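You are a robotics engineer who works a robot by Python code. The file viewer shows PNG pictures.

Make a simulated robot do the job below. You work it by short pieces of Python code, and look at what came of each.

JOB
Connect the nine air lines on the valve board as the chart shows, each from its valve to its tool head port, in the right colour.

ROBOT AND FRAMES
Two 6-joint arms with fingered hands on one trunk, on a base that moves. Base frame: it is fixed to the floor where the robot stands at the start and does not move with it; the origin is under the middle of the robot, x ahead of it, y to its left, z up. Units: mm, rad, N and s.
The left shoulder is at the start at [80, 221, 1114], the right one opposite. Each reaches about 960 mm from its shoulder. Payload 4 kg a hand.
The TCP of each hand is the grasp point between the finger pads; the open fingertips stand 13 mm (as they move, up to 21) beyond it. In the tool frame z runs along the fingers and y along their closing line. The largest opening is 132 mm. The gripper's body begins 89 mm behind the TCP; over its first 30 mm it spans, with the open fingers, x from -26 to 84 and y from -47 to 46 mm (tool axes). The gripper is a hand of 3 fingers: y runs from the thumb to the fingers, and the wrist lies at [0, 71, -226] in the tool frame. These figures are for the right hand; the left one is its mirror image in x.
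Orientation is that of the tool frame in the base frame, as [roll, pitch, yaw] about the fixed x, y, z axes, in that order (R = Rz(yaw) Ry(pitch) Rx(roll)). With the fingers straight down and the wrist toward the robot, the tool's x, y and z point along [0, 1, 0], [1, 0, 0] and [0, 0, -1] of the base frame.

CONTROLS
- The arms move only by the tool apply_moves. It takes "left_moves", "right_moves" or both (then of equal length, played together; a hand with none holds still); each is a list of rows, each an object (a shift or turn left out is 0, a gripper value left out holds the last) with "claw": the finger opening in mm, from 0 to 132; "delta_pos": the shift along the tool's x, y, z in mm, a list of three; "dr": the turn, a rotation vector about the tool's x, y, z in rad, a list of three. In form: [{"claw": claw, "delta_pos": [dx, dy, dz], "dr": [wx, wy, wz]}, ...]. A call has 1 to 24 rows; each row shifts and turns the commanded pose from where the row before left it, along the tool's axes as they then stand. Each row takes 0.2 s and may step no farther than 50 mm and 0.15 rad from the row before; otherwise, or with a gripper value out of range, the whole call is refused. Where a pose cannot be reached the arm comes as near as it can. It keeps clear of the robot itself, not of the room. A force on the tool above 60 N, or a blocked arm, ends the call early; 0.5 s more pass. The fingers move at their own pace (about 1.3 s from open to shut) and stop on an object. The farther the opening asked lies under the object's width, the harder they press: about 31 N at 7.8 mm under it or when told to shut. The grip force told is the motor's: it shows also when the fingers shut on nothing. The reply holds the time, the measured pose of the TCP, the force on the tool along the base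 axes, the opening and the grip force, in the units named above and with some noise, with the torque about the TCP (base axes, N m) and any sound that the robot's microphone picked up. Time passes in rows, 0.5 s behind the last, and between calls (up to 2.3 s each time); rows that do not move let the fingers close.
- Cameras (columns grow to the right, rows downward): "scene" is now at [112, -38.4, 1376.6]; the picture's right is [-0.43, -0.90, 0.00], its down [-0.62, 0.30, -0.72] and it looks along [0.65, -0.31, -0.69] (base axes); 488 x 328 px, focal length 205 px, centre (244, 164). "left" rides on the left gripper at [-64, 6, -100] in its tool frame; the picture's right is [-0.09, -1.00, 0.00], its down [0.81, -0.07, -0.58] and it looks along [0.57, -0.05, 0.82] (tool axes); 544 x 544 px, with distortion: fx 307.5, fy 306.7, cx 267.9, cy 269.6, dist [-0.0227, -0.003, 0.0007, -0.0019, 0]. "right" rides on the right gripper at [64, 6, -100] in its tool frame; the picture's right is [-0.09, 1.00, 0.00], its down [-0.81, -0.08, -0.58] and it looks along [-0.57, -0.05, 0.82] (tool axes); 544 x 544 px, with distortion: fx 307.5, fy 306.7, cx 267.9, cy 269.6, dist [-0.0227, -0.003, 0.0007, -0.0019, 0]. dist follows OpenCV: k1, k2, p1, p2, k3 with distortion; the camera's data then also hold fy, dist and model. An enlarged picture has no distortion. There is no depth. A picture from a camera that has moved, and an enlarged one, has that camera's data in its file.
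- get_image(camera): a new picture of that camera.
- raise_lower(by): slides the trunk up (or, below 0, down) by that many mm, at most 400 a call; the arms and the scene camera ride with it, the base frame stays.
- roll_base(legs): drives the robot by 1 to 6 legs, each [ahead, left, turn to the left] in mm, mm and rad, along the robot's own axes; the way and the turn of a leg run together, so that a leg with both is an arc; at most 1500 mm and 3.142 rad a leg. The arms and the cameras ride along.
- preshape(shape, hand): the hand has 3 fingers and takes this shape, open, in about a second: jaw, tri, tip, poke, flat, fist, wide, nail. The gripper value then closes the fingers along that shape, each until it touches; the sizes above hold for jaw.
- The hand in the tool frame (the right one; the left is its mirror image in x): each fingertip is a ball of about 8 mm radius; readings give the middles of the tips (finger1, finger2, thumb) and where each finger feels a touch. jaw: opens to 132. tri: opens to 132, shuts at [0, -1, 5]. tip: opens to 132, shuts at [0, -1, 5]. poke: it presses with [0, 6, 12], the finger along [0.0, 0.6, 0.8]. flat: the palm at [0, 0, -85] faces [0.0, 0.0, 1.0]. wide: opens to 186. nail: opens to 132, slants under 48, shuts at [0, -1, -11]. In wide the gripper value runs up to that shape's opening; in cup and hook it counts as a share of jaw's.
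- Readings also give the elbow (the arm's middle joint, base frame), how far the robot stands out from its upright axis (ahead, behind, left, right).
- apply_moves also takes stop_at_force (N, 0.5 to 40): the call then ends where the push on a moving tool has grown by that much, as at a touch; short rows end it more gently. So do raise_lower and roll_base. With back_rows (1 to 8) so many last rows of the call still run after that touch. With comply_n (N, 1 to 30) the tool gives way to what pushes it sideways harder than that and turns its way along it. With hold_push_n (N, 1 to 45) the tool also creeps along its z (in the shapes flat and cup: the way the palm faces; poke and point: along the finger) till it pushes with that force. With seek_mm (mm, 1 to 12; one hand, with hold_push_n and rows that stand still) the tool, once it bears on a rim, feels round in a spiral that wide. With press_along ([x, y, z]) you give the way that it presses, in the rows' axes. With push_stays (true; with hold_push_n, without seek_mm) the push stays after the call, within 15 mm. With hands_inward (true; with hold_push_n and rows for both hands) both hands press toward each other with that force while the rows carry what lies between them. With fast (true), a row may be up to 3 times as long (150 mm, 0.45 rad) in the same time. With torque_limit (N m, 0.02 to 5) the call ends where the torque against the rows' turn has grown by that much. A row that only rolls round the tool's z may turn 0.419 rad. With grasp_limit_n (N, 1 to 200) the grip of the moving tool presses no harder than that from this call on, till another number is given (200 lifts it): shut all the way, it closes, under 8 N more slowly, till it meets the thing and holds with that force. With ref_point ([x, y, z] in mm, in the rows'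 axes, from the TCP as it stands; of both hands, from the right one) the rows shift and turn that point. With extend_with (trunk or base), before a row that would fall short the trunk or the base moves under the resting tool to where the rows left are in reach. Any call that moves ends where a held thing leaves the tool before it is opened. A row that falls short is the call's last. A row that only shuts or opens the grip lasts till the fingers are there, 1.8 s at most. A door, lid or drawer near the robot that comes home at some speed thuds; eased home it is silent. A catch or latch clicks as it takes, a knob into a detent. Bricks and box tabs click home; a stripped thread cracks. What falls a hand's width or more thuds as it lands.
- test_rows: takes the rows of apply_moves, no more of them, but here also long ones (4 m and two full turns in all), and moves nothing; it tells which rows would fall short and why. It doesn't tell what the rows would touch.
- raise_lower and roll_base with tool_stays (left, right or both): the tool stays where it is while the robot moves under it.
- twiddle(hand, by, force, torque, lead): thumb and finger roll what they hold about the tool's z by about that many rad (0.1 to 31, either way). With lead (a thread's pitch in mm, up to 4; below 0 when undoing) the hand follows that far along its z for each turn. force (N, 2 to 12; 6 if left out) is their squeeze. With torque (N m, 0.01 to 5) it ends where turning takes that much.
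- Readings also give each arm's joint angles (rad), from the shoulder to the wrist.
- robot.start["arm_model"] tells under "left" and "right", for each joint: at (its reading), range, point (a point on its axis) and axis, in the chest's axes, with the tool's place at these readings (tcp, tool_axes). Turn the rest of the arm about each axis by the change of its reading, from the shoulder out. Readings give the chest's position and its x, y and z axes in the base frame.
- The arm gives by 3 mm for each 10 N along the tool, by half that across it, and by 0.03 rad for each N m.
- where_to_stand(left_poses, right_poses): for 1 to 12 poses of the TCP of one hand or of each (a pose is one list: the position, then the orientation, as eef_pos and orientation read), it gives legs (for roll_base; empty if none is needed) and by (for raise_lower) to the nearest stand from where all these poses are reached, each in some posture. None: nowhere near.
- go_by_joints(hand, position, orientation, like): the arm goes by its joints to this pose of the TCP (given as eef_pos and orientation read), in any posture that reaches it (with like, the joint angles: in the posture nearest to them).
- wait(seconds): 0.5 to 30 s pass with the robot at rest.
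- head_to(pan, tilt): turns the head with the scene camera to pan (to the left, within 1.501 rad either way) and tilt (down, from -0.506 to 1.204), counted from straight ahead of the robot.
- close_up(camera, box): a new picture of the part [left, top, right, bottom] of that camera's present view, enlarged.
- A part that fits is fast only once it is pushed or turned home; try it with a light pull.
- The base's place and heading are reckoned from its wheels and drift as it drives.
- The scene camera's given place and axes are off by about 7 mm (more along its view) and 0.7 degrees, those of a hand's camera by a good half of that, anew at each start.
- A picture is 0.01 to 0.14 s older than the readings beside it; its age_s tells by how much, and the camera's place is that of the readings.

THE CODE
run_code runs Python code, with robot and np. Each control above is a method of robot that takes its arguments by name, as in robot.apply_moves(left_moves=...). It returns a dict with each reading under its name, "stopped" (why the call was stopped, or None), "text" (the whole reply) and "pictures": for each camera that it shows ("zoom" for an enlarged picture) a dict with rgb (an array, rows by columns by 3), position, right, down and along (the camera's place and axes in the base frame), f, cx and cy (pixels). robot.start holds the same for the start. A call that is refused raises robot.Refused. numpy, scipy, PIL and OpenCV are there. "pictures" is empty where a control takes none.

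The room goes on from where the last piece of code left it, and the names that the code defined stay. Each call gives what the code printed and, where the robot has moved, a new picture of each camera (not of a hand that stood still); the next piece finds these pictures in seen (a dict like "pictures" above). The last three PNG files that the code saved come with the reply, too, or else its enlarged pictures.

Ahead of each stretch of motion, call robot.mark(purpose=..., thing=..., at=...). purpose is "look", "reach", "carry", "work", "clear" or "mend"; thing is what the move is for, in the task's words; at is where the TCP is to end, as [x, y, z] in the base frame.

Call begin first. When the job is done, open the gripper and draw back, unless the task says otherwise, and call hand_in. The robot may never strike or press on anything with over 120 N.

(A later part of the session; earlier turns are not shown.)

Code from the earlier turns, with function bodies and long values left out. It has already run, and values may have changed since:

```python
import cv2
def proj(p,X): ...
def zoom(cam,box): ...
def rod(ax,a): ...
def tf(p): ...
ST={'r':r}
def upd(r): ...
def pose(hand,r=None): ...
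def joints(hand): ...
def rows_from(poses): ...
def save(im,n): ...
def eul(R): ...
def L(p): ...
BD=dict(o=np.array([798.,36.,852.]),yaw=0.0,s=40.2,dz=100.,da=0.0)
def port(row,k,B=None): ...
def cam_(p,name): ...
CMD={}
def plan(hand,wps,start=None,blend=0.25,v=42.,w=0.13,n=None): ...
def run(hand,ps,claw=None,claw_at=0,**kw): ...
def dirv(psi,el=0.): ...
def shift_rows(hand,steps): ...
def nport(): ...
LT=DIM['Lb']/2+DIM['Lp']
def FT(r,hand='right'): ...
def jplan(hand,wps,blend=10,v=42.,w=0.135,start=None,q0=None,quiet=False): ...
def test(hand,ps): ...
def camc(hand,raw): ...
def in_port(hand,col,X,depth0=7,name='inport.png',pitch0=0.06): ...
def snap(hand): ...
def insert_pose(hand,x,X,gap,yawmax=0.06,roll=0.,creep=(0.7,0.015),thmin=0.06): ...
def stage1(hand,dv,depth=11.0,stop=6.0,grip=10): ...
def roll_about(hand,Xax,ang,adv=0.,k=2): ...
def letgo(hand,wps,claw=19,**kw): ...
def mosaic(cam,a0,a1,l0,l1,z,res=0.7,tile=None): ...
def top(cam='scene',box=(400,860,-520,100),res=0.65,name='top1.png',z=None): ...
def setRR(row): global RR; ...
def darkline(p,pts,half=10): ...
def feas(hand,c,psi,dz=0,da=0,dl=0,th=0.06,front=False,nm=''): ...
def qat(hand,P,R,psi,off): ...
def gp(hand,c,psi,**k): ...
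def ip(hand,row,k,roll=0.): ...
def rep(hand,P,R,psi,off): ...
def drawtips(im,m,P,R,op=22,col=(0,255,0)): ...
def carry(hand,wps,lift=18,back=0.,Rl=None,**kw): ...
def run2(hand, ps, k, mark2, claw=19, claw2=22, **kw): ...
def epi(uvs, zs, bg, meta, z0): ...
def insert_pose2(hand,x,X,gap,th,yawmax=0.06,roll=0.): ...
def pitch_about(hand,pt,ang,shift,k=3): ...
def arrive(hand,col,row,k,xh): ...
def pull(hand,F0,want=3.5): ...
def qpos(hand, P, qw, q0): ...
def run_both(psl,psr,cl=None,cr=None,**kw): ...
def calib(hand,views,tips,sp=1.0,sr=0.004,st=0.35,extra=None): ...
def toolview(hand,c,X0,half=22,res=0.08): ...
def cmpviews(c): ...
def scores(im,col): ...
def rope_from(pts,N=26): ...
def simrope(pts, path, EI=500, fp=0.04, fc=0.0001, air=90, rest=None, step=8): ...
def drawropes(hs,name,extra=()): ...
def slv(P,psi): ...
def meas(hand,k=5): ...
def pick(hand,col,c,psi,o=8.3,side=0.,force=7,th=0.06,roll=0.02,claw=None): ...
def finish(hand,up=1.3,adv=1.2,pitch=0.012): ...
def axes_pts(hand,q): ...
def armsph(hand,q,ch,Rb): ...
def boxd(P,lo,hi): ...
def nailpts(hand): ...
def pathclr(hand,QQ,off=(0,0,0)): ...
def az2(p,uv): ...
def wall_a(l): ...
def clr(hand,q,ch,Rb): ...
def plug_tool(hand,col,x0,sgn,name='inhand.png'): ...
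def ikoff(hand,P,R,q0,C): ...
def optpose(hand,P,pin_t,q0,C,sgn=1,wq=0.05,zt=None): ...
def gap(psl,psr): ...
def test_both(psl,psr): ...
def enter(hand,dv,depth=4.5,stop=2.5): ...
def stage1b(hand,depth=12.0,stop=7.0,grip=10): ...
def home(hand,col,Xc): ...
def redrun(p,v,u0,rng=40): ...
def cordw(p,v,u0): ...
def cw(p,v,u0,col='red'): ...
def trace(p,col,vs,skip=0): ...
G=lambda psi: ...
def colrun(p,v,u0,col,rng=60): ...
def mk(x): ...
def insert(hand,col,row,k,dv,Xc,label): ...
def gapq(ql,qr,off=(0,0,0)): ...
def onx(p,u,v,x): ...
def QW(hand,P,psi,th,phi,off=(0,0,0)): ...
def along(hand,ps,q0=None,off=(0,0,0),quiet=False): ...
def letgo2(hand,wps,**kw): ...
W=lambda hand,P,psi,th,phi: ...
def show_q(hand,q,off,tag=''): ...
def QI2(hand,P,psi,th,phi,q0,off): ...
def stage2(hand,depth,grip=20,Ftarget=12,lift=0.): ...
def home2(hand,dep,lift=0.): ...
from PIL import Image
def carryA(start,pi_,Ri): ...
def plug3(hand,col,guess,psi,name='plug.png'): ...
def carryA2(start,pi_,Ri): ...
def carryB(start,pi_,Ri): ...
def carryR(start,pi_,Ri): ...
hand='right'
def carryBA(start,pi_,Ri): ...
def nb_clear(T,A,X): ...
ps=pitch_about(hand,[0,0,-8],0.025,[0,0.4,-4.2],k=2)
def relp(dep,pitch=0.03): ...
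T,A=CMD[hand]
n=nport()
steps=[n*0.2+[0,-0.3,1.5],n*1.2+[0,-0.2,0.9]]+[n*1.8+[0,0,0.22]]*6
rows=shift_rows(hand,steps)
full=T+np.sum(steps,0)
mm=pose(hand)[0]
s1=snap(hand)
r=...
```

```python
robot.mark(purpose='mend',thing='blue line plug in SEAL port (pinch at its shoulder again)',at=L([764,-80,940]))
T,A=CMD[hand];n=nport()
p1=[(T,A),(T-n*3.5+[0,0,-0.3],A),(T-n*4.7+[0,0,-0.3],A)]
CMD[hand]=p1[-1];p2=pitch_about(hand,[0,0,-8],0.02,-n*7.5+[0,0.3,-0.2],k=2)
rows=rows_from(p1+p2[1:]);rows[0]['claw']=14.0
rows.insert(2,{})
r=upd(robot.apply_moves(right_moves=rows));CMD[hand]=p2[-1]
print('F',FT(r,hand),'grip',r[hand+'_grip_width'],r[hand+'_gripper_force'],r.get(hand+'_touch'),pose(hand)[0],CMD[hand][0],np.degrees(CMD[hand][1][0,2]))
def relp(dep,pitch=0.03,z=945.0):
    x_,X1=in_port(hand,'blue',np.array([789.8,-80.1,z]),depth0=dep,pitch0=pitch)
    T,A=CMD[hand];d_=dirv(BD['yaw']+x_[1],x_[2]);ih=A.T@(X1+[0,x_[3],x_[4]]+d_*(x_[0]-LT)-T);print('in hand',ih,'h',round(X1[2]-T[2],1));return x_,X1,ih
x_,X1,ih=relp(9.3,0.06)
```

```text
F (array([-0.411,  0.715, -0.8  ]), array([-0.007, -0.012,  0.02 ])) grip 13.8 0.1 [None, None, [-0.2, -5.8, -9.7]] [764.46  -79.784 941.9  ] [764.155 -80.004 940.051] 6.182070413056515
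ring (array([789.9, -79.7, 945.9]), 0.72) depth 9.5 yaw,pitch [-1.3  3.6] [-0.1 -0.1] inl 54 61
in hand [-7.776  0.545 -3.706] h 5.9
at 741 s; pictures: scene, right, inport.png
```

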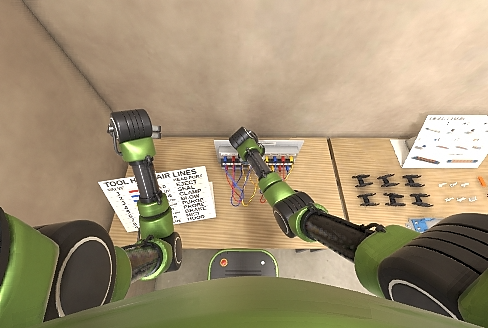

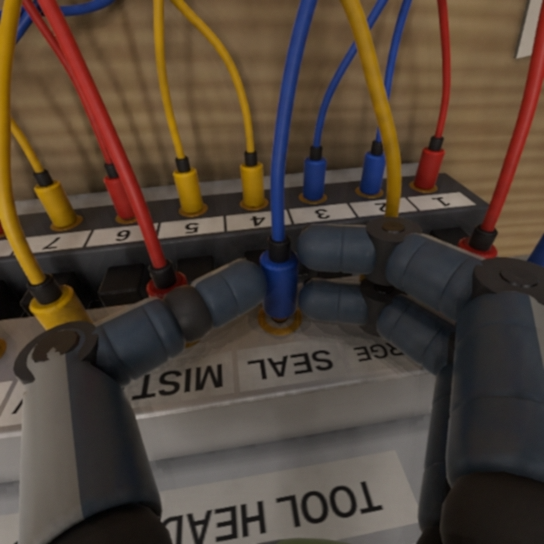

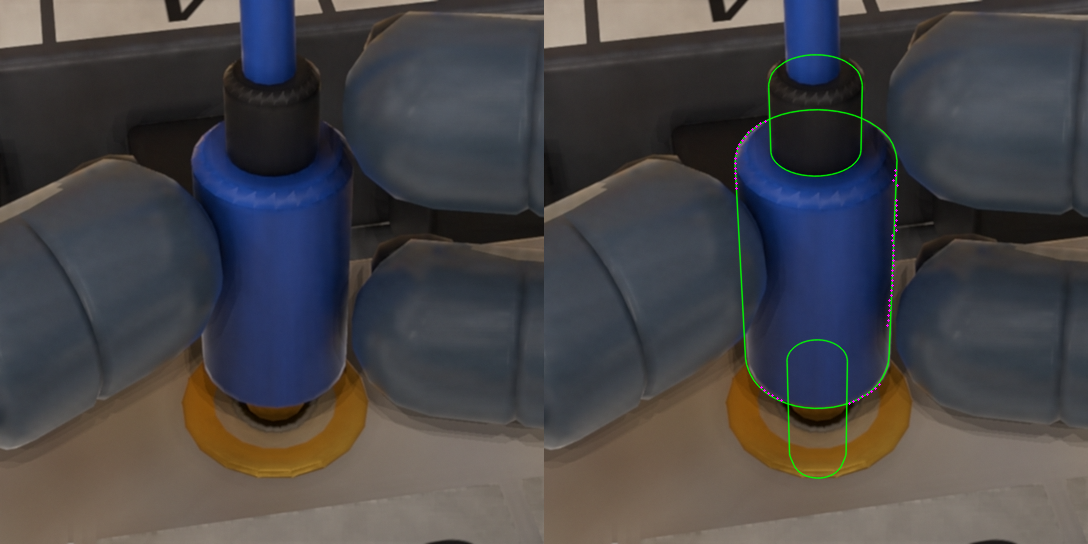

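```python
T,A=CMD[hand];n=nport();Xax=X1.copy()
ps=[(T,A)]
for u,dz in((0.5,-1.0),(1,-2.9)):
    Q=rod(n,-0.012*u);ps.append((Xax+Q@(T-Xax)+[0,0.2*u,dz],Q@A))
rows=rows_from(ps);rows[0]['claw']=10.4
r=upd(robot.apply_moves(right_moves=rows+[{},{'claw':0},{},{},{}],grasp_limit_n=10));CMD[hand]=ps[-1]
print('F',FT(r,hand),'grip',r[hand+'_grip_width'],r[hand+'_gripper_force'],r.get(hand+'_touch'),r['right_fingertips'],pose(hand)[0],CMD[hand][0])
x_,X1,ih=relp(9.3,0.06,z=944.5)
```

```text
F (array([-0.461, -0.464,  2.72 ]), array([ 0.014, -0.048, -0.02 ])) grip 9.8 5.5 [[12.5, 6.2, -8.6], [-11.3, 7.2, -8.9], [-0.5, -6.9, -10.7]] [[11.7, 11.8, -10.4], [-12.3, 12.8, -10.9], [-0.2, -11.6, -13.5]] [762.948 -80.317 940.5  ] [764.156 -79.875 937.152]
ring (array([789.7, -79.4, 944.4]), 0.67) depth 9.0 yaw,pitch [-1.5  2.7] [ 0. -0.] inl 36 41
in hand [-7.347  1.187 -5.469] h 7.3
at 743 s; pictures: scene, right, inport.png
```

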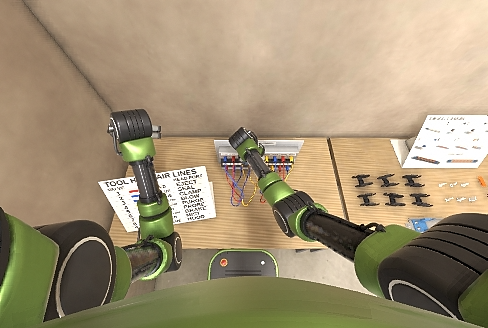

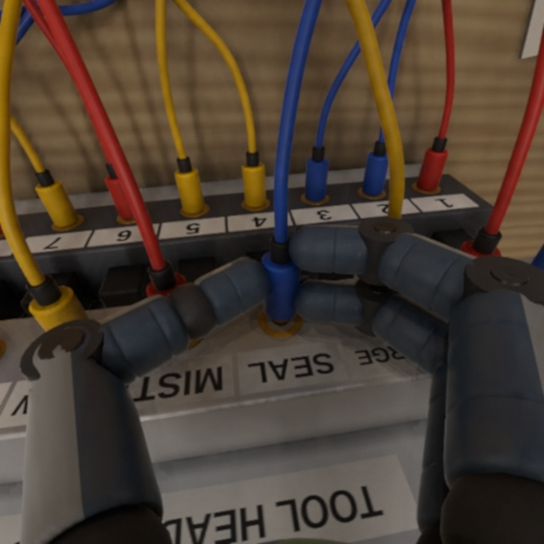

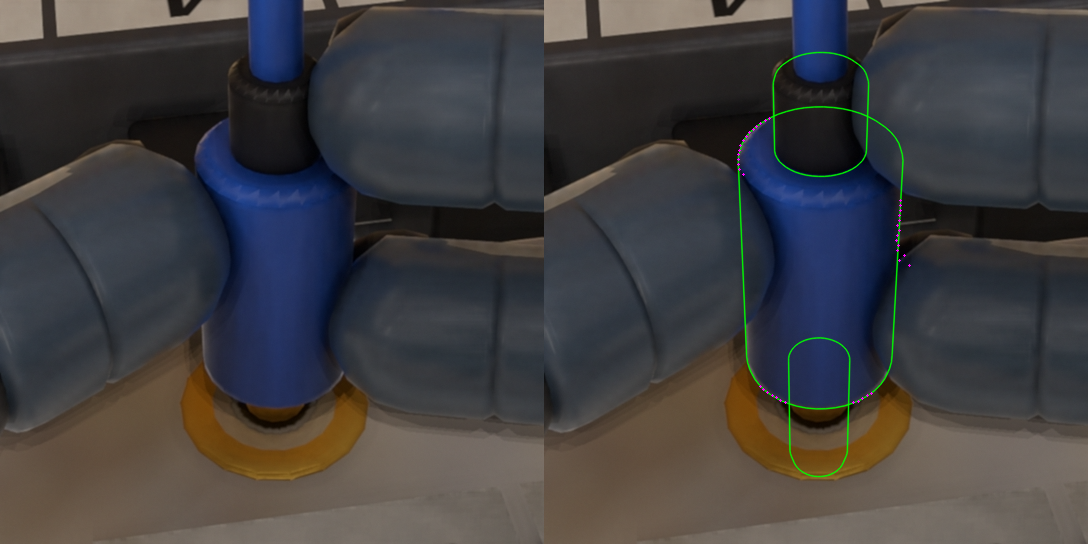

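```python
T,A=CMD[hand];n=nport()
pt=A.T@(X1+n*4.5-T)
ps=pitch_about(hand,pt,-0.04,[0,-0.3,0.8],k=2)
r=upd(robot.apply_moves(right_moves=rows_from(ps)+[{},{'claw':0},{},{}],grasp_limit_n=13));CMD[hand]=ps[-1]
print('F',FT(r,hand),'grip',r[hand+'_grip_width'],r[hand+'_gripper_force'],r.get(hand+'_touch'),r['right_fingertips'],pose(hand)[0],CMD[hand][0])
x_,X1,ih=relp(9.2,0.01,z=945)
```

```text
F (array([-0.545,  0.344,  1.15 ]), array([ 0.001, -0.041,  0.03 ])) grip 9.4 5.5 [[12.1, 5.7, -8.9], [-11.0, 7.3, -8.9], [-0.4, -5.6, -8.9]] [[11.7, 11.8, -10.4], [-12.3, 12.8, -10.9], [-0.2, -11.6, -13.5]] [762.591 -80.523 941.   ] [763.889 -80.178 939.161]
ring (array([789.9, -79.5, 945.7]), 0.72) depth 8.9 yaw,pitch [-1.4  1.5] [0. 0.] inl 36 39
in hand [-7.327  1.367 -5.42 ] h 6.6
at 744 s; pictures: scene, inport.png
```

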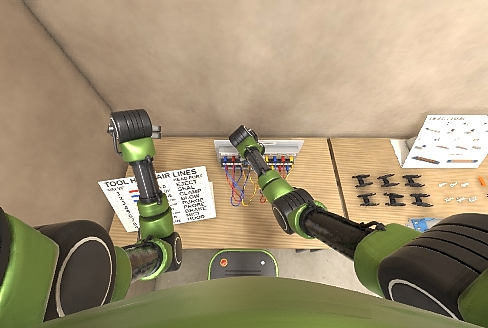

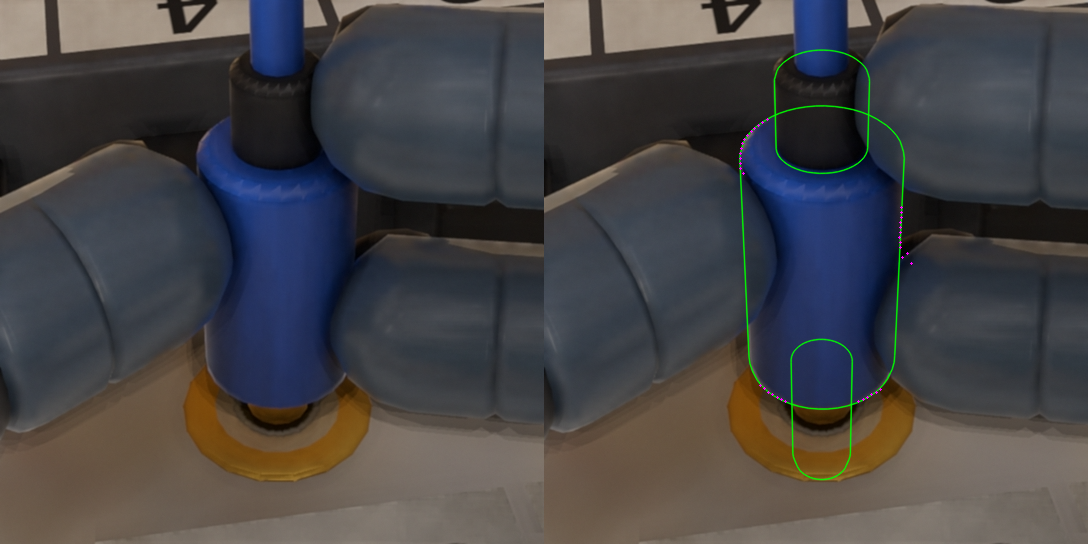

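```python
T,A=CMD[hand];n=nport()
pt=A.T@(X1+n*4.5-T)
ps=pitch_about(hand,pt,-0.012,[0,-0.15,0.7],k=1)
rows=rows_from(ps);rows[0]['claw']=0
r=upd(robot.apply_moves(right_moves=rows+[{},{}],grasp_limit_n=17));CMD[hand]=ps[-1]
print('F',FT(r,hand),'grip',r[hand+'_grip_width'],r[hand+'_gripper_force'],r.get(hand+'_touch'),r['right_fingertips'],pose(hand)[0],CMD[hand][0])
x_,X1,ih=relp(9.2,0.01,z=945.5)
```

```text
F (array([-0.202,  0.161, -0.34 ]), array([0.038, 0.011, 0.02 ])) grip 9.3 5.0 [[12.6, 6.1, -8.4], [-10.9, 7.2, -7.4], [0.3, -3.7, -10.3]] [[11.7, 11.8, -10.4], [-12.3, 12.8, -10.9], [-0.2, -11.2, -13.7]] [764.156 -80.91  942.2  ] [763.812 -80.329 940.227]
ring (array([789.9, -79.3, 946.1]), 0.69) depth 8.9 yaw,pitch [-1.3  1.3] [ 0. -0.] inl 35 37
in hand [-7.351  1.517 -4.777] h 5.8
at 745 s; pictures: scene, inport.png
```

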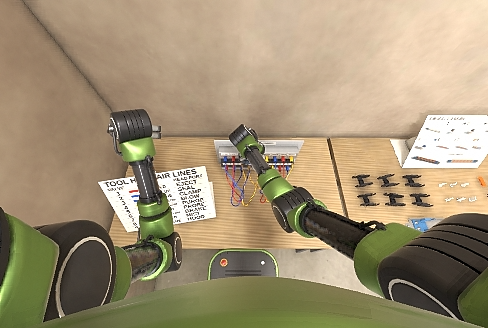

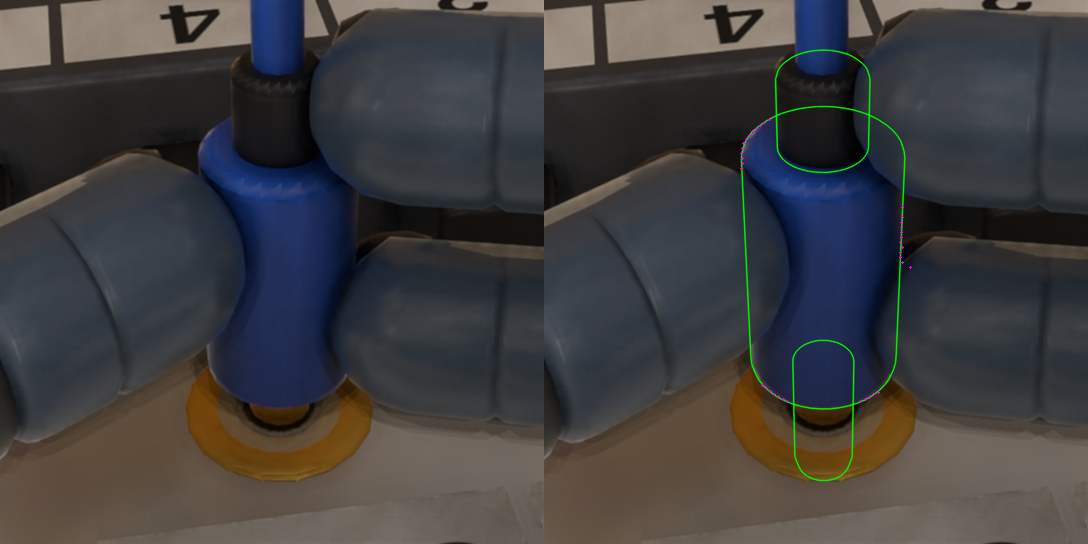

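```python
robot.mark(purpose='work',thing='blue line plug into SEAL port',at=L([770,-80.3,941]))
def pushstep(adv,up,dl=0.,k=3,grip=20,still=2):
    T,A=CMD[hand];n=nport();sh=n*adv+np.array([0,dl,up])
    rows=shift_rows(hand,[sh/k]*k);rows[0]['claw']=0
    r=upd(robot.apply_moves(**{hand+'_moves':rows+[{}]*still},grasp_limit_n=grip));CMD[hand]=(T+sh,A)
    ST['snap']='snap' in r['text']
    print([l for l in r['text'].split('\n') if 'heard' in l],r['stopped'],'F',FT(r,hand),'grip',r[hand+'_grip_width'],r[hand+'_gripper_force'],r.get(hand+'_touch'),pose(hand)[0].round(1),CMD[hand][0].round(1))
    return r
r=pushstep(4.0,0.2,k=4)
F=FT(r,hand)[0]
if not ST['snap'] and r['right_gripper_force']>9 and -F[0]>4:
    r=pushstep(3.5,0.8+0.3*np.clip(F[2]-0.8,-2,2),k=3);F=FT(r,hand)[0]
save(snap(hand),'snap.png')
```

```text
[] None F (array([-7.541,  1.401,  0.89 ]), array([ 0.025, -0.014, -0.02 ])) grip 7.5 13.8 [[8.2, 5.3, -4.5], [-7.8, 6.6, -6.0], [0.6, -4.0, -10.2]] [763.9 -79.9 941.9] [767.8 -80.3 940.4]
[] None F (array([-14.216,   0.855,   0.8  ]), array([-0.022, -0.069,  0.07 ])) grip 6.5 20.4 [[7.5, 5.9, -4.7], [-7.8, 7.3, -5.5], [-2.9, -4.8, -8.9]] [764.6 -80.8 943.2] [771.3 -80.3 941.3]
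at 748 s; pictures: scene, snap.png
```

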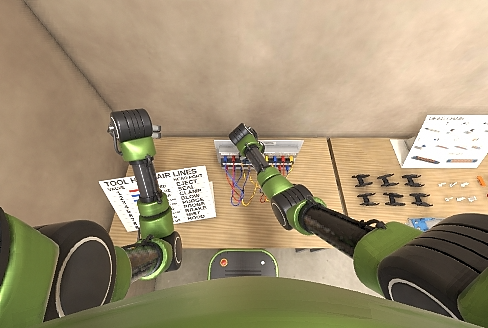

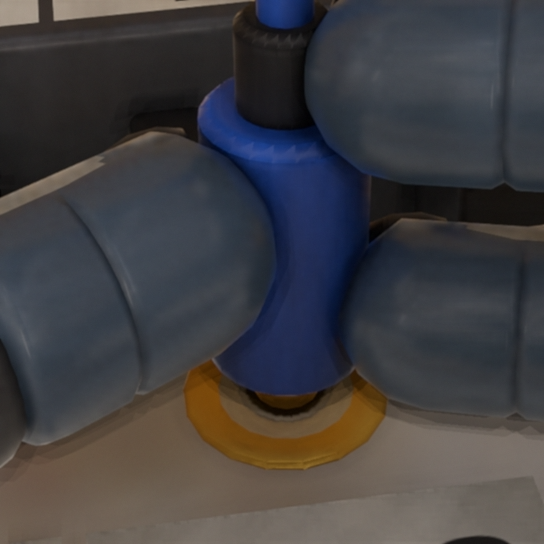

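```python
r=pushstep(2.8,0.5,dl=0.1,k=2);F=FT(r,hand)[0]
if not ST['snap'] and -F[0]>16.5 and r['right_grip_width']>4:
    r=pushstep(2.0,0.35+0.3*np.clip(F[2]-0.8,-2,2),k=2);F=FT(r,hand)[0]
save(snap(hand),'snap.png')
```

```text
[] None F (array([-19.134,   0.382,   1.85 ]), array([ 0.005, -0.092,  0.06 ])) grip 6.5 20.0 [[7.7, 6.5, -4.2], [-8.0, 7.5, -6.2], [-1.8, -3.7, -8.8]] [765.  -80.8 943. ] [774.1 -80.1 941.8]
['heard: snap'] None F (array([-15.09 ,   0.565,  -0.23 ]), array([-0.018, -0.047,  0.03 ])) grip 6.2 20.0 [[8.5, 5.9, -5.3], [-9.4, 7.1, -6.2], [-2.0, -4.9, -7.9]] [771.2 -80.8 944.2] [776.1 -80.1 942.4]
at 750 s; pictures: scene, right, snap.png
```

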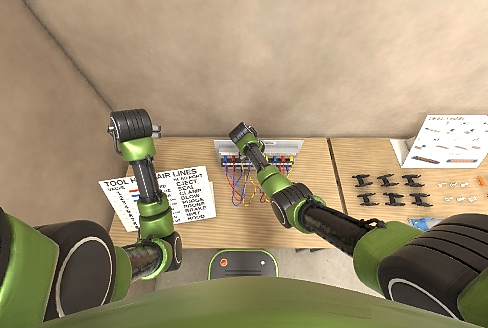

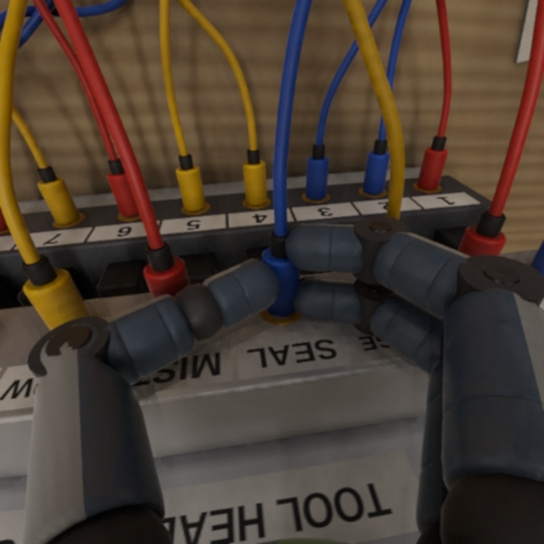

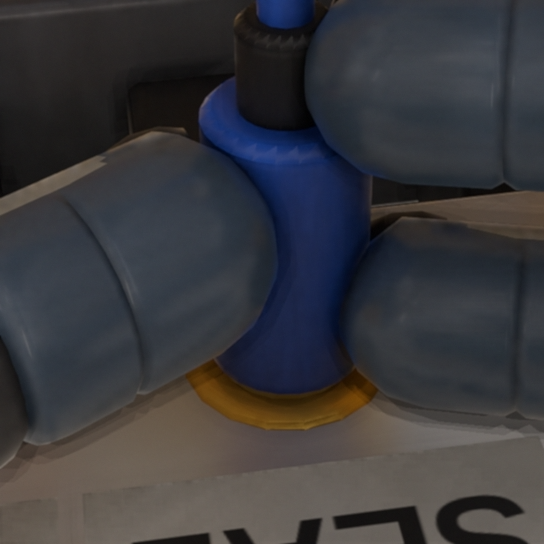

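```python
s1=snap(hand)
r=pull(hand,max(0,-FT(r,hand)[0]@nport()),want=5.0);s2=snap(hand);save(np.concatenate([s1,s2],1),'snap.png')
print(r.get('right_touch'))
```

```text
pull [ 3.888 -0.475  0.86 ] grip 14.0 6.1 cmd [766.07  -80.206 939.809] meas [769.568 -80.93  944.1  ] None None
[[12.4, 5.3, -6.3], [-9.7, 7.4, -5.3], [-0.6, -4.2, -9.8]]
at 751 s; pictures: scene, snap.png
```

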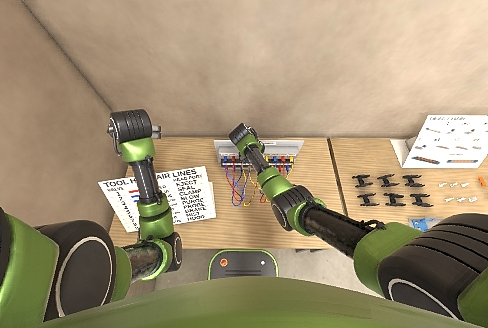

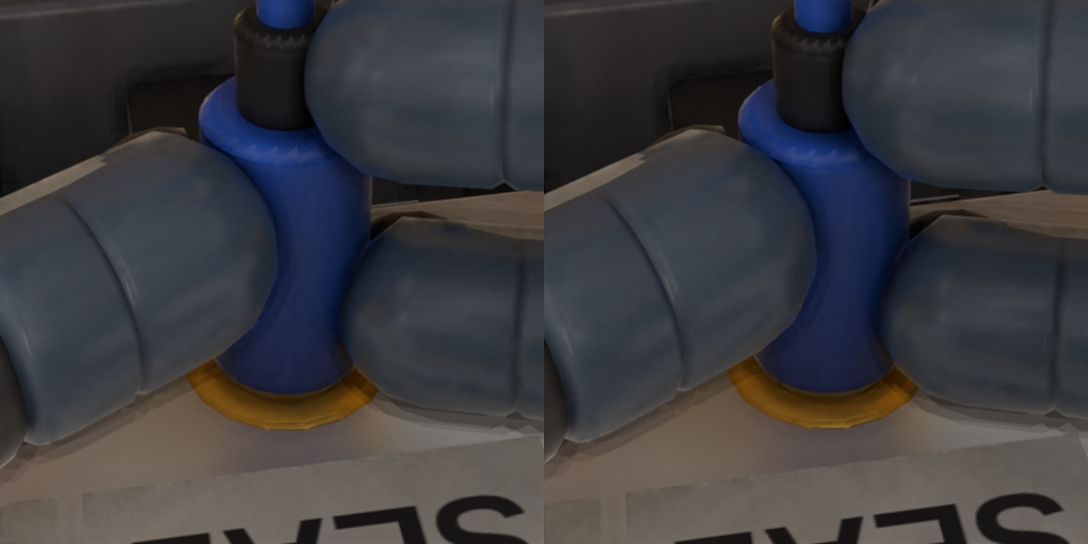

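```python
hand='right'
T,A=CMD[hand];T=T+nport()*1.5
p1=[CMD[hand],(T+[0,0,1.0],A),(T+[0,-0.3,4],A),(T+[-1,-1,11],A)]
wps=[(T+[-6,-3,30],A),W(hand,(735,-125,1030),0,0.16,0.14)]
ps=p1+plan(hand,wps,start=p1[-1],v=30,blend=0.2)[1:]
m,pc=along(hand,ps);print([p[0].round() for p in ps])
if m>0.04 and test(hand,ps):
    robot.mark(purpose='clear',thing='blue line plug in SEAL port',at=L(ps[-1][0]))
    r=run(hand,ps,claw=17);print(FT(r,hand),r.get('right_touch'),[l for l in r['text'].split('\n') if 'heard' in l])
    CMD[hand]=(pose(hand)[0],ps[-1][1])
```

```text
rows 8 margin 0.14 err 0.0001 {'board': 6, 'wall': 204, 'chart': 137} maxstep 0.08 end [-0.42  0.22  1.57 -0.59 -1.86 -1.24]
[array([766., -80., 940.]), array([768., -80., 941.]), array([768., -80., 944.]), array([767., -81., 951.]), array([763., -84., 961.]), array([756., -92., 981.]), array([ 747., -107., 1004.]), array([ 739., -119., 1021.]), array([ 735., -125., 1030.])]
every row is in reach
(array([-0.783,  0.193,  0.2  ]), array([-0.008,  0.029,  0.02 ])) None []
at 754 s; pictures: scene, right
```

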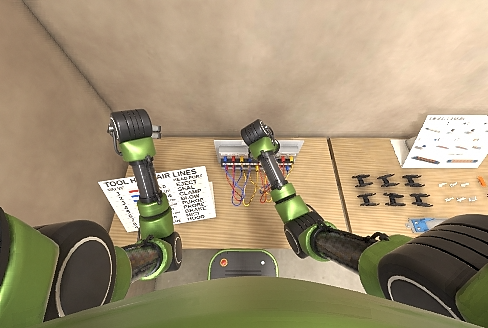

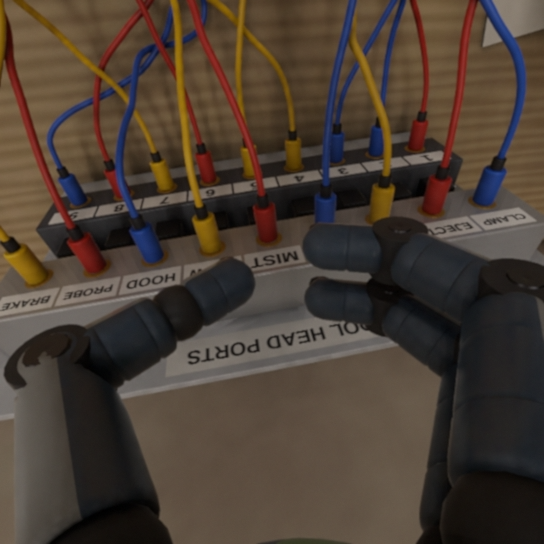

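```python
def sheet(cam,rows=(0,1),size=48,off=np.zeros(3),gain=1.0,rot=True):
    out=[]
    cv=(lambda p:cam_(p,'scene')) if cam=='scene' else (lambda p:camc(cam,p))
    base=cv(robot.get_image(camera=cam)['pictures'][cam])
    for row in rows:
        ims=[]
        for k in range(1,10):
            X=port(row,k)+off-nport()*9;u,v=proj(base,X)[0]
            dd=np.linalg.norm(X-base['position']);s=max(14,size*base['f']/dd)
            H,W_=base['rgb'].shape[:2];u=np.clip(u,s/2,W_-s/2);v=np.clip(v,s/2,H-s/2)
            im=zoom(cam,[u-s/2,v-s/2,u+s/2,v+s/2])['rgb']
            im=cv2.resize(im,(300,300),interpolation=cv2.INTER_AREA)
            if rot: im=im[::-1,::-1]
            im=np.ascontiguousarray((255*np.clip(im/255.*gain,0,1)**0.8).astype(np.uint8))
            cv2.putText(im,('v','t')[row]+str(k),(5,22),0,0.7,(255,255,255),2);ims.append(im)
        ims.append(np.zeros_like(ims[0]))
        out.append(np.concatenate([np.concatenate(ims[:5],1),np.concatenate(ims[5:],1)],0))
    return out
S=sheet('right',gain=1.5);save(S[0],'v.png');save(S[1],'t.png')
```

```text
at 754 s; pictures: v.png, t.png
```

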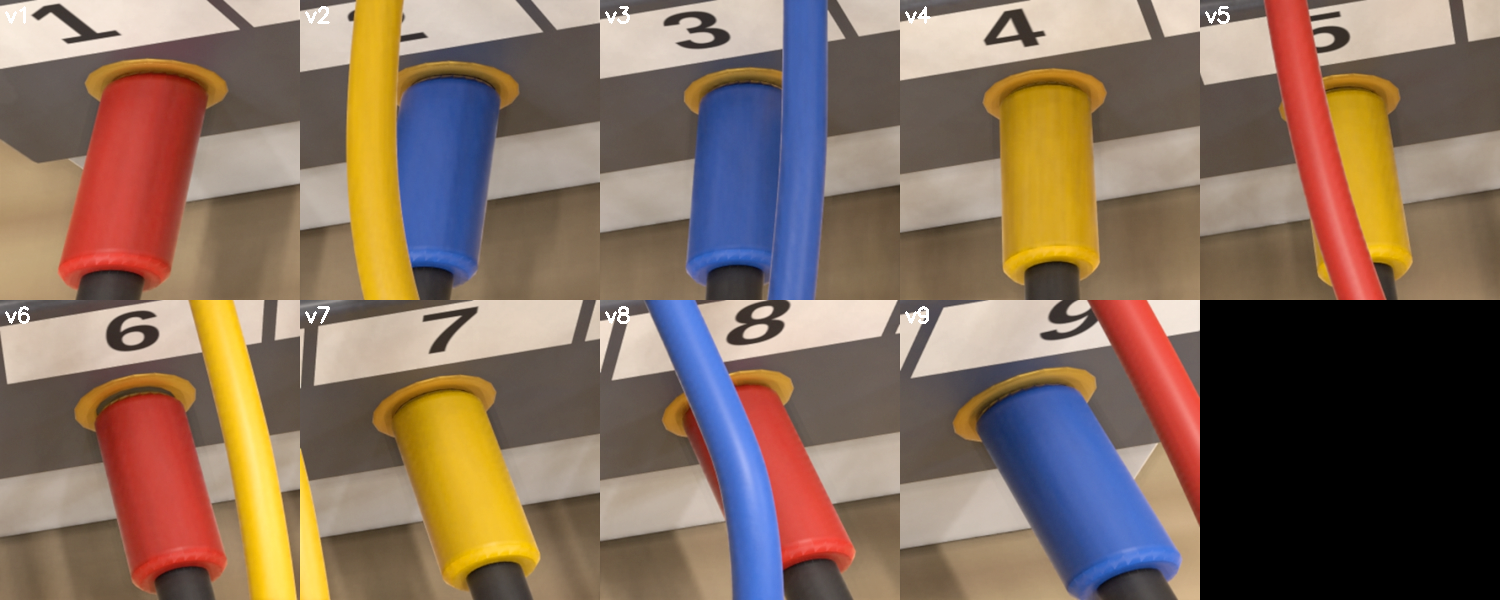

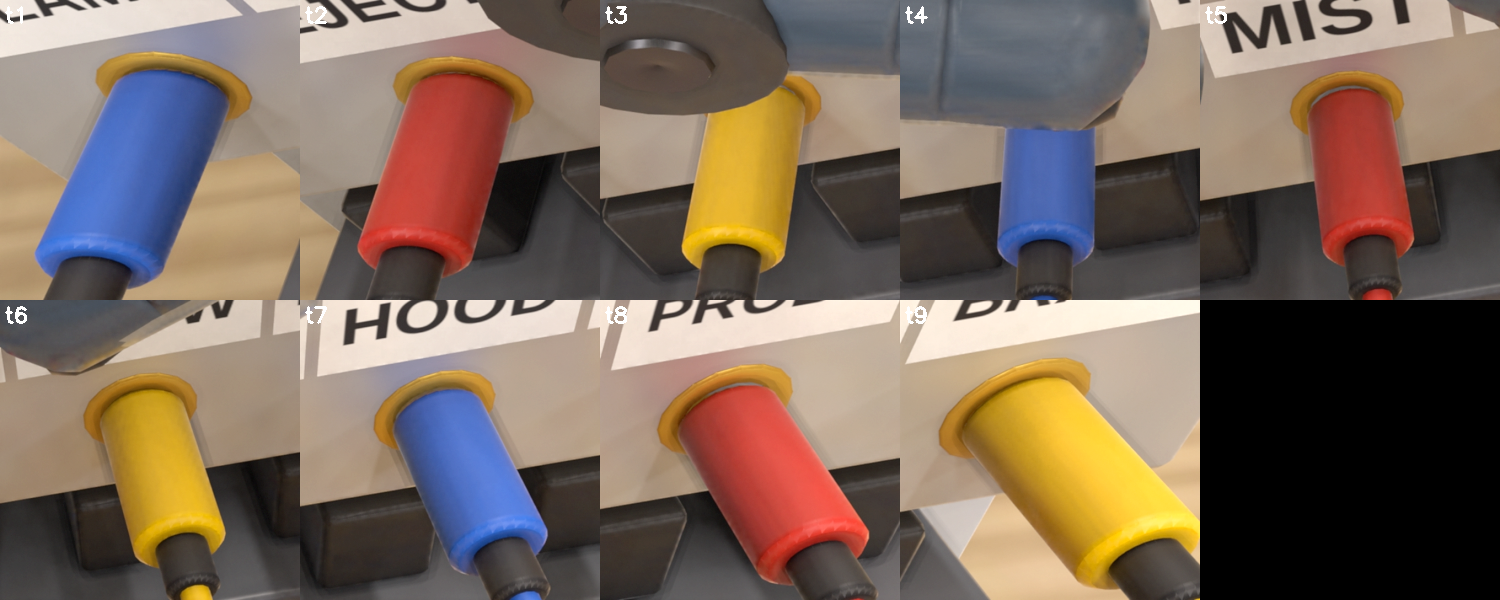

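```python
cols={0:['red','blue','blue','yellow','yellow','red','yellow','red','blue'],1:['blue','red','yellow','blue','red','yellow','blue','red','yellow']}
ims=[]
base=camc(hand,robot.get_image(camera=hand)['pictures'][hand])
for row,k in((0,1),(0,2),(0,4),(0,6),(0,7),(1,5),(1,6),(1,8)):
    X=port(row,k)+[-1,0,3];u,v=proj(base,X)[0];dd=np.linalg.norm(X-base['position']);s=26*base['f']/dd
    im=zoom(hand,[u-s/2,v-s/2,u+s/2,v+s/2])['rgb'];im=cv2.resize(im,(380,380),interpolation=cv2.INTER_AREA)[::-1,::-1]
    im=np.ascontiguousarray((255*np.clip(im/255.*1.6,0,1)**0.8).astype(np.uint8));cv2.putText(im,('v','t')[row]+str(k),(5,22),0,0.7,(255,255,255),2);ims.append(im)
save(np.concatenate([np.concatenate(ims[:4],1),np.concatenate(ims[4:],1)],0),'v.png')
```

```text
at 754 s; pictures: v.png
```

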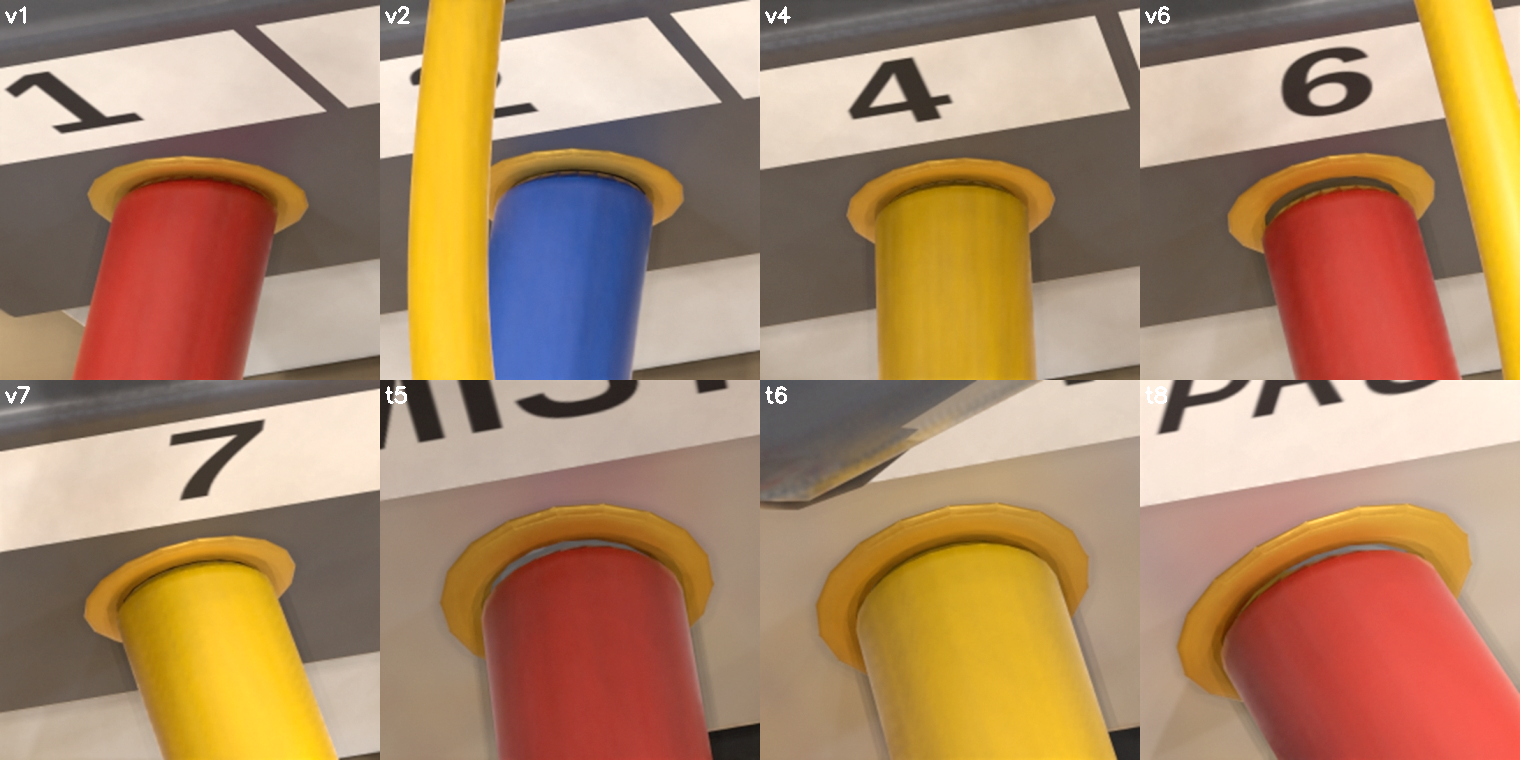

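```python
import os,glob,time
for f in sorted(glob.glob('*.png'),key=os.path.getmtime): print(f,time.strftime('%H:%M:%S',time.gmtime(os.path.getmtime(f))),Image.open(f).size)
found=[]
def walk(o,name,d=0):
    if d>3:return
    if isinstance(o,dict):
        if 'rgb' in o and 'position' in o: found.append((name,o));return
        for k,v in list(o.items())[:60]: walk(v,f'{name}[{k!r}]',d+1)
    elif isinstance(o,(list,tuple)) and len(o)<60:
        for i,v in enumerate(o): walk(v,f'{name}[{i}]',d+1)
for k,v in list(globals().items()):
    if k in('found','__builtins__'):continue
    walk(v,k)
X6=port(0,6)
for nm,o in found:
    try:
        q=dict(o);q={**q,**{k:np.array(q[k],float) for k in('position','right','down','along')}}
        for tag,qq in(('asis',q),('tf',{**q,**{k:tf(q[k]) for k in('position','right','down','along')}})):
            dd=(X6-qq['position'])@qq['along'];u,v=proj(qq,X6)[0];H,W_=q['rgb'].shape[:2]
            if dd>30 and 0<u<W_ and 0<v<H and q['f']/dd>1.0: print(nm,tag,round(u),round(v),'px/mm',round(q['f']/dd,1))
    except Exception as e: pass
print(len(found))
```

```text
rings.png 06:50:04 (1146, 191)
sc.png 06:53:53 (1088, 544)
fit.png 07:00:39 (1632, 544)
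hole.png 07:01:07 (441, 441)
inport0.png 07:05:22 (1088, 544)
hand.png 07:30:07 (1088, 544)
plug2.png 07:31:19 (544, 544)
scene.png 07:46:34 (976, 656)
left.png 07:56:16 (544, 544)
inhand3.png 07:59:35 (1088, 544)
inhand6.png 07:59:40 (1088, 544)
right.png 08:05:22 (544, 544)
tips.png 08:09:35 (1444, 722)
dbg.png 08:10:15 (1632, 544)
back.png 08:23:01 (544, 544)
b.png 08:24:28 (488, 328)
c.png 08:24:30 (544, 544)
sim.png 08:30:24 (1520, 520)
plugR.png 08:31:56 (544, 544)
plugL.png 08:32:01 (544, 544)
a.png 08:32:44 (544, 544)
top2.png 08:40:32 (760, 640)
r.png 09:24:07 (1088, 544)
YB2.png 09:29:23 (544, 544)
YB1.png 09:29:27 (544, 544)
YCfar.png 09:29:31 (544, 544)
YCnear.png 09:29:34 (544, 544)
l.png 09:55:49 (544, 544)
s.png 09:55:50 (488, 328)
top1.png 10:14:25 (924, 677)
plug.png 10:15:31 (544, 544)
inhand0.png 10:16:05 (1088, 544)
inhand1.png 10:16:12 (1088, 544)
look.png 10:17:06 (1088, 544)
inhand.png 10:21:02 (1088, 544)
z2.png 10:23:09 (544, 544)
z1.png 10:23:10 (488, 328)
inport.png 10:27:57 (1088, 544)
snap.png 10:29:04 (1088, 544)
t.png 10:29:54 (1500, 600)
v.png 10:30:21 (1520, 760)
seen['right'] tf 209 178 px/mm 1.1
p asis 13 248 px/mm 1.5
p tf 357 266 px/mm 1.5
R5 asis 532 40 px/mm 1.1
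R5 tf 307 45 px/mm 1.1
g1 tf 472 78 px/mm 3.1
R6 tf 372 314 px/mm 1.4
g1c asis 481 86 px/mm 3.1
R7 tf 446 412 px/mm 2.1
base asis 211 183 px/mm 1.1
R8 tf 448 425 px/mm 2.1
hz tf 67 286 px/mm 1.3
raw asis 305 219 px/mm 1.5
pr tf 97 268 px/mm 3.6
pback asis 59 276 px/mm 1.2
lc asis 541 76 px/mm 1.3
78
at 754 s; pictures: none, as the robot has not moved
```

```python
D=dict(found);ims=[]
for nm in('g1','pr','hz','raw','pback','lc','R7','R8'):
    im=cv2.resize(D[nm]['rgb'],(380,380),interpolation=cv2.INTER_AREA).copy();cv2.putText(im,nm,(5,22),0,0.7,(255,255,255),2);ims.append(im)
save(np.concatenate([np.concatenate(ims[:4],1),np.concatenate(ims[4:],1)],0),'v.png')
ims=[cv2.resize(np.array(Image.open(f).convert('RGB')),(380,380)) for f in('back.png','c.png','a.png','right.png')]
save(np.concatenate(ims,1),'t.png')
```

```text
at 754 s; pictures: v.png, t.png
```

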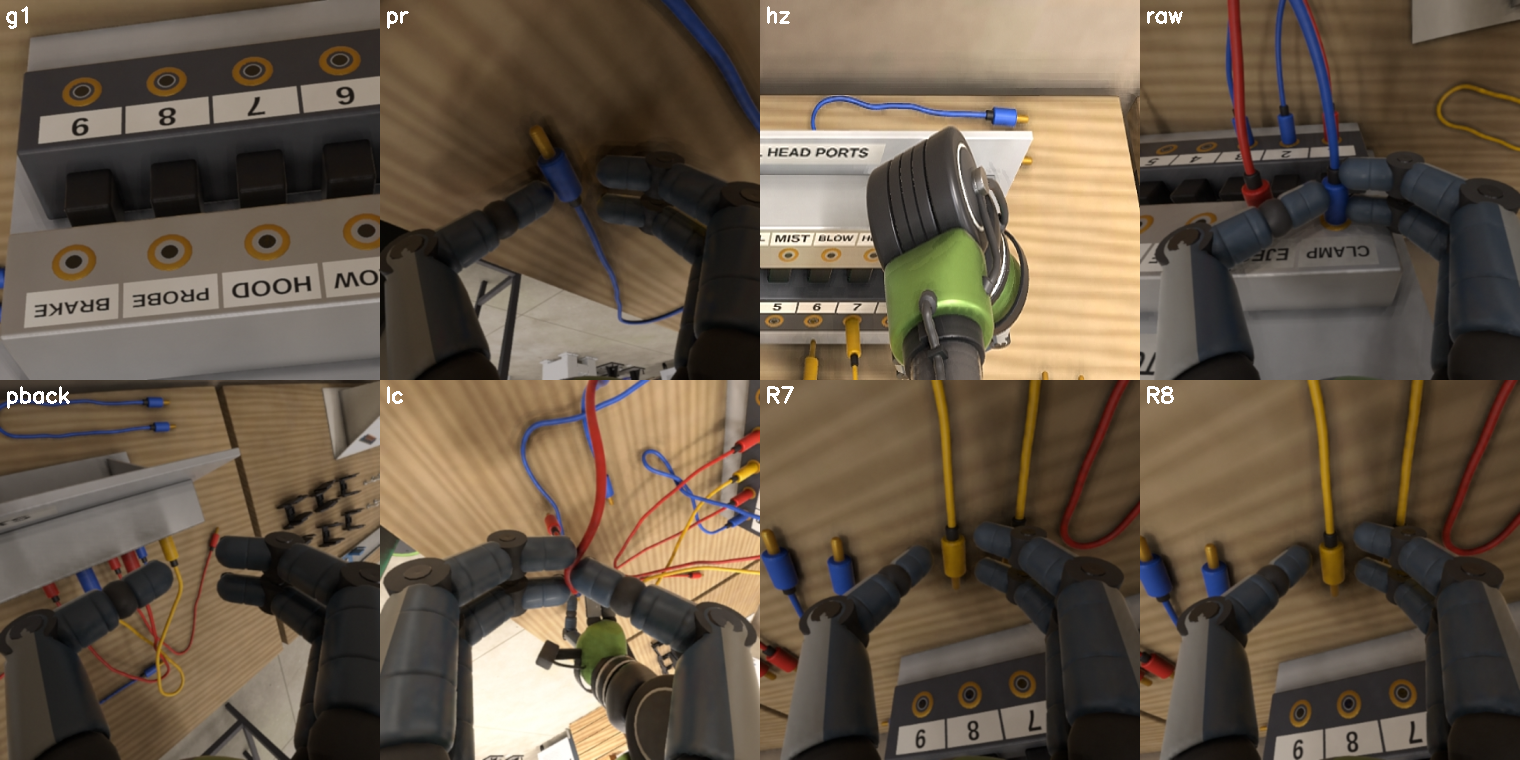

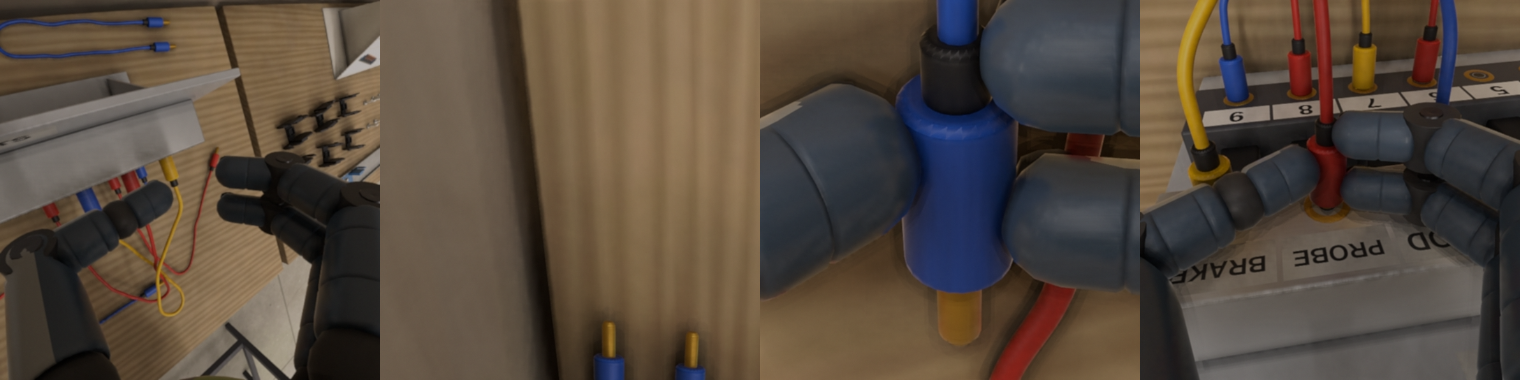

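```python
old=np.array(Image.open('right.png').convert('RGB'));old2=np.array(Image.open('l.png').convert('RGB'));cur=robot.get_image(camera='right')['pictures']['right']['rgb']
def crop(im,u,v,s=22,g=1.5):
    c=im[int(v-s):int(v+s),int(u-s):int(u+s)];c=cv2.resize(c,(370,370),interpolation=cv2.INTER_LANCZOS4)[::-1,::-1]
    return np.ascontiguousarray((255*np.clip(c/255.*g,0,1)**0.8).astype(np.uint8))
r1=[crop(old,406,118),crop(old,320,124),crop(old,230,132),crop(old,140,140)]
r2=[crop(cur,209,178,13),crop(cur,167,187,13),crop(cur,294,165,13),crop(old2,135,452,22,1.0)]
save(np.concatenate([np.concatenate(r1,1),np.concatenate(r2,1)],0),'v.png')
```

```text
at 754 s; pictures: v.png
```

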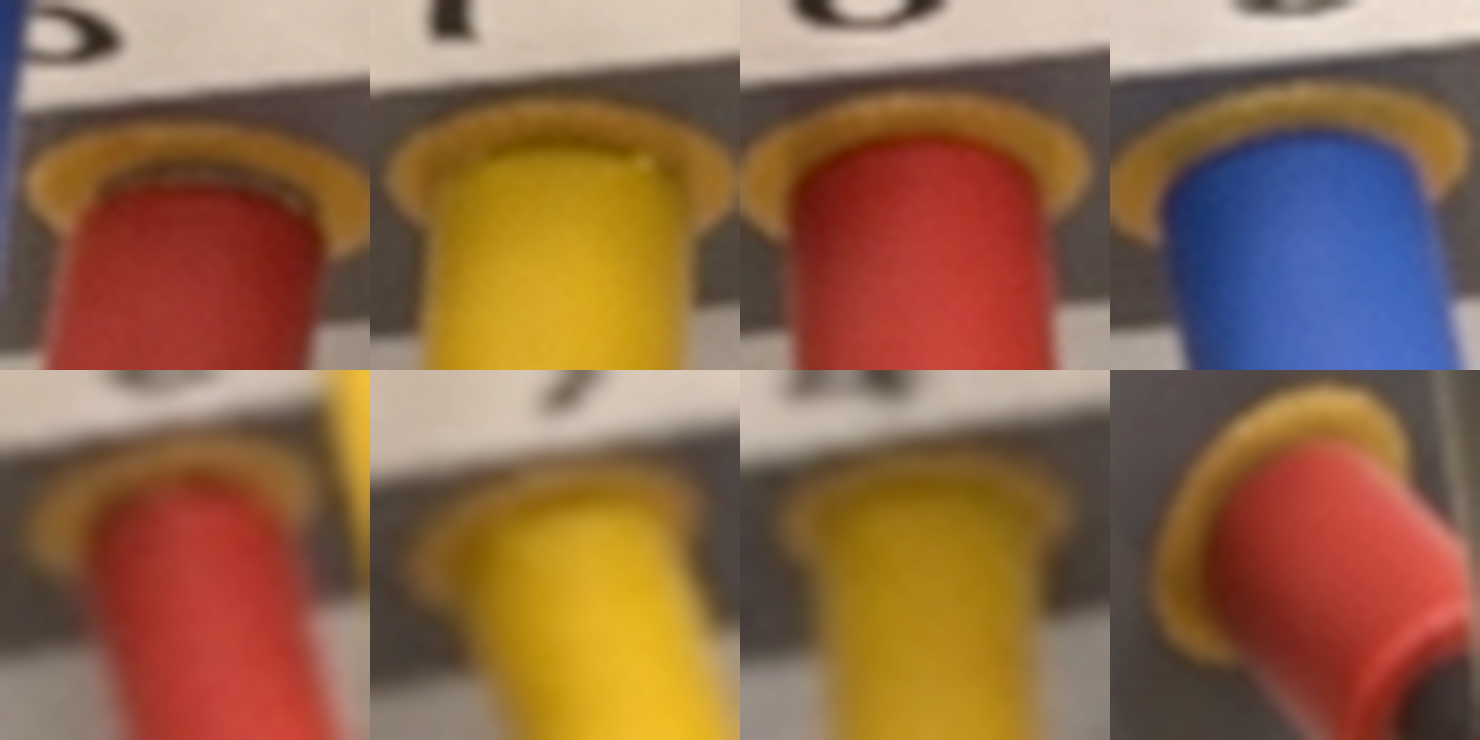

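```python
hand='right';qr=joints(hand)
qe=qpos(hand,(570,-440,1090),qr[4:]+np.array([0,0.08,0]),qr+np.array([0.6,0,0,0.3,0,0,0]))
qv=qpos(hand,(690,-200,1060),qr[4:]+np.array([0,0.03,0]),qr)
ps=jplan(hand,[qv,qe],v=44,blend=14);print(pathclr(hand,ST['info']['QQ'][::4]));print([p[0].round() for p in ps]);show_q(hand,qe,np.zeros(3))
if ST['info']['margin']>0.04 and test(hand,ps):
    robot.mark(purpose='clear',thing='valve board',at=L(ps[-1][0]))
    r=run(hand,ps,claw=60,claw_at=2);print(r['stopped'],r['right_grip_width'],[l for l in r['text'].split('\n') if 'heard' in l])
    top(box=(500,960,-400,140),res=0.5,z=870)
    p=zoom('scene',[205,135,310,215]);save(p['rgb'],'z1.png')
    p=zoom('scene',[90,150,225,240]);save(p['rgb'],'z2.png')
```

```text
rows 10 margin 0.15 err 0.1 arm {'wall': 256, 'board': 142, 'chart': 227, 'table': 329} hand {'table': 223, 'wall': 262, 'chart': 200, 'board': 67} end q [ 0.36 -0.29  2.26 -0.6  -1.79 -1.24]
{'board': 71, 'wall': 262, 'chart': 170}
[array([ 736., -126., 1032.]), array([ 727., -140., 1038.]), array([ 710., -168., 1048.]), array([ 689., -204., 1059.]), array([ 669., -241., 1065.]), array([ 650., -280., 1070.]), array([ 631., -318., 1075.]), array([ 612., -356., 1079.]), array([ 593., -394., 1084.]), array([ 578., -425., 1088.]), array([ 570., -440., 1090.])]
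 [ 0.36 -0.29  2.26 -0.6  -1.79 -1.24] m 0.22 elb [ 211. -250. 1211.] wr [ 521. -365. 1309.] {'board': 253, 'wall': 407, 'chart': 496}
every row is in reach
None 59.8 []
at 757 s; pictures: scene, right, top1.png, z1.png, z2.png
```

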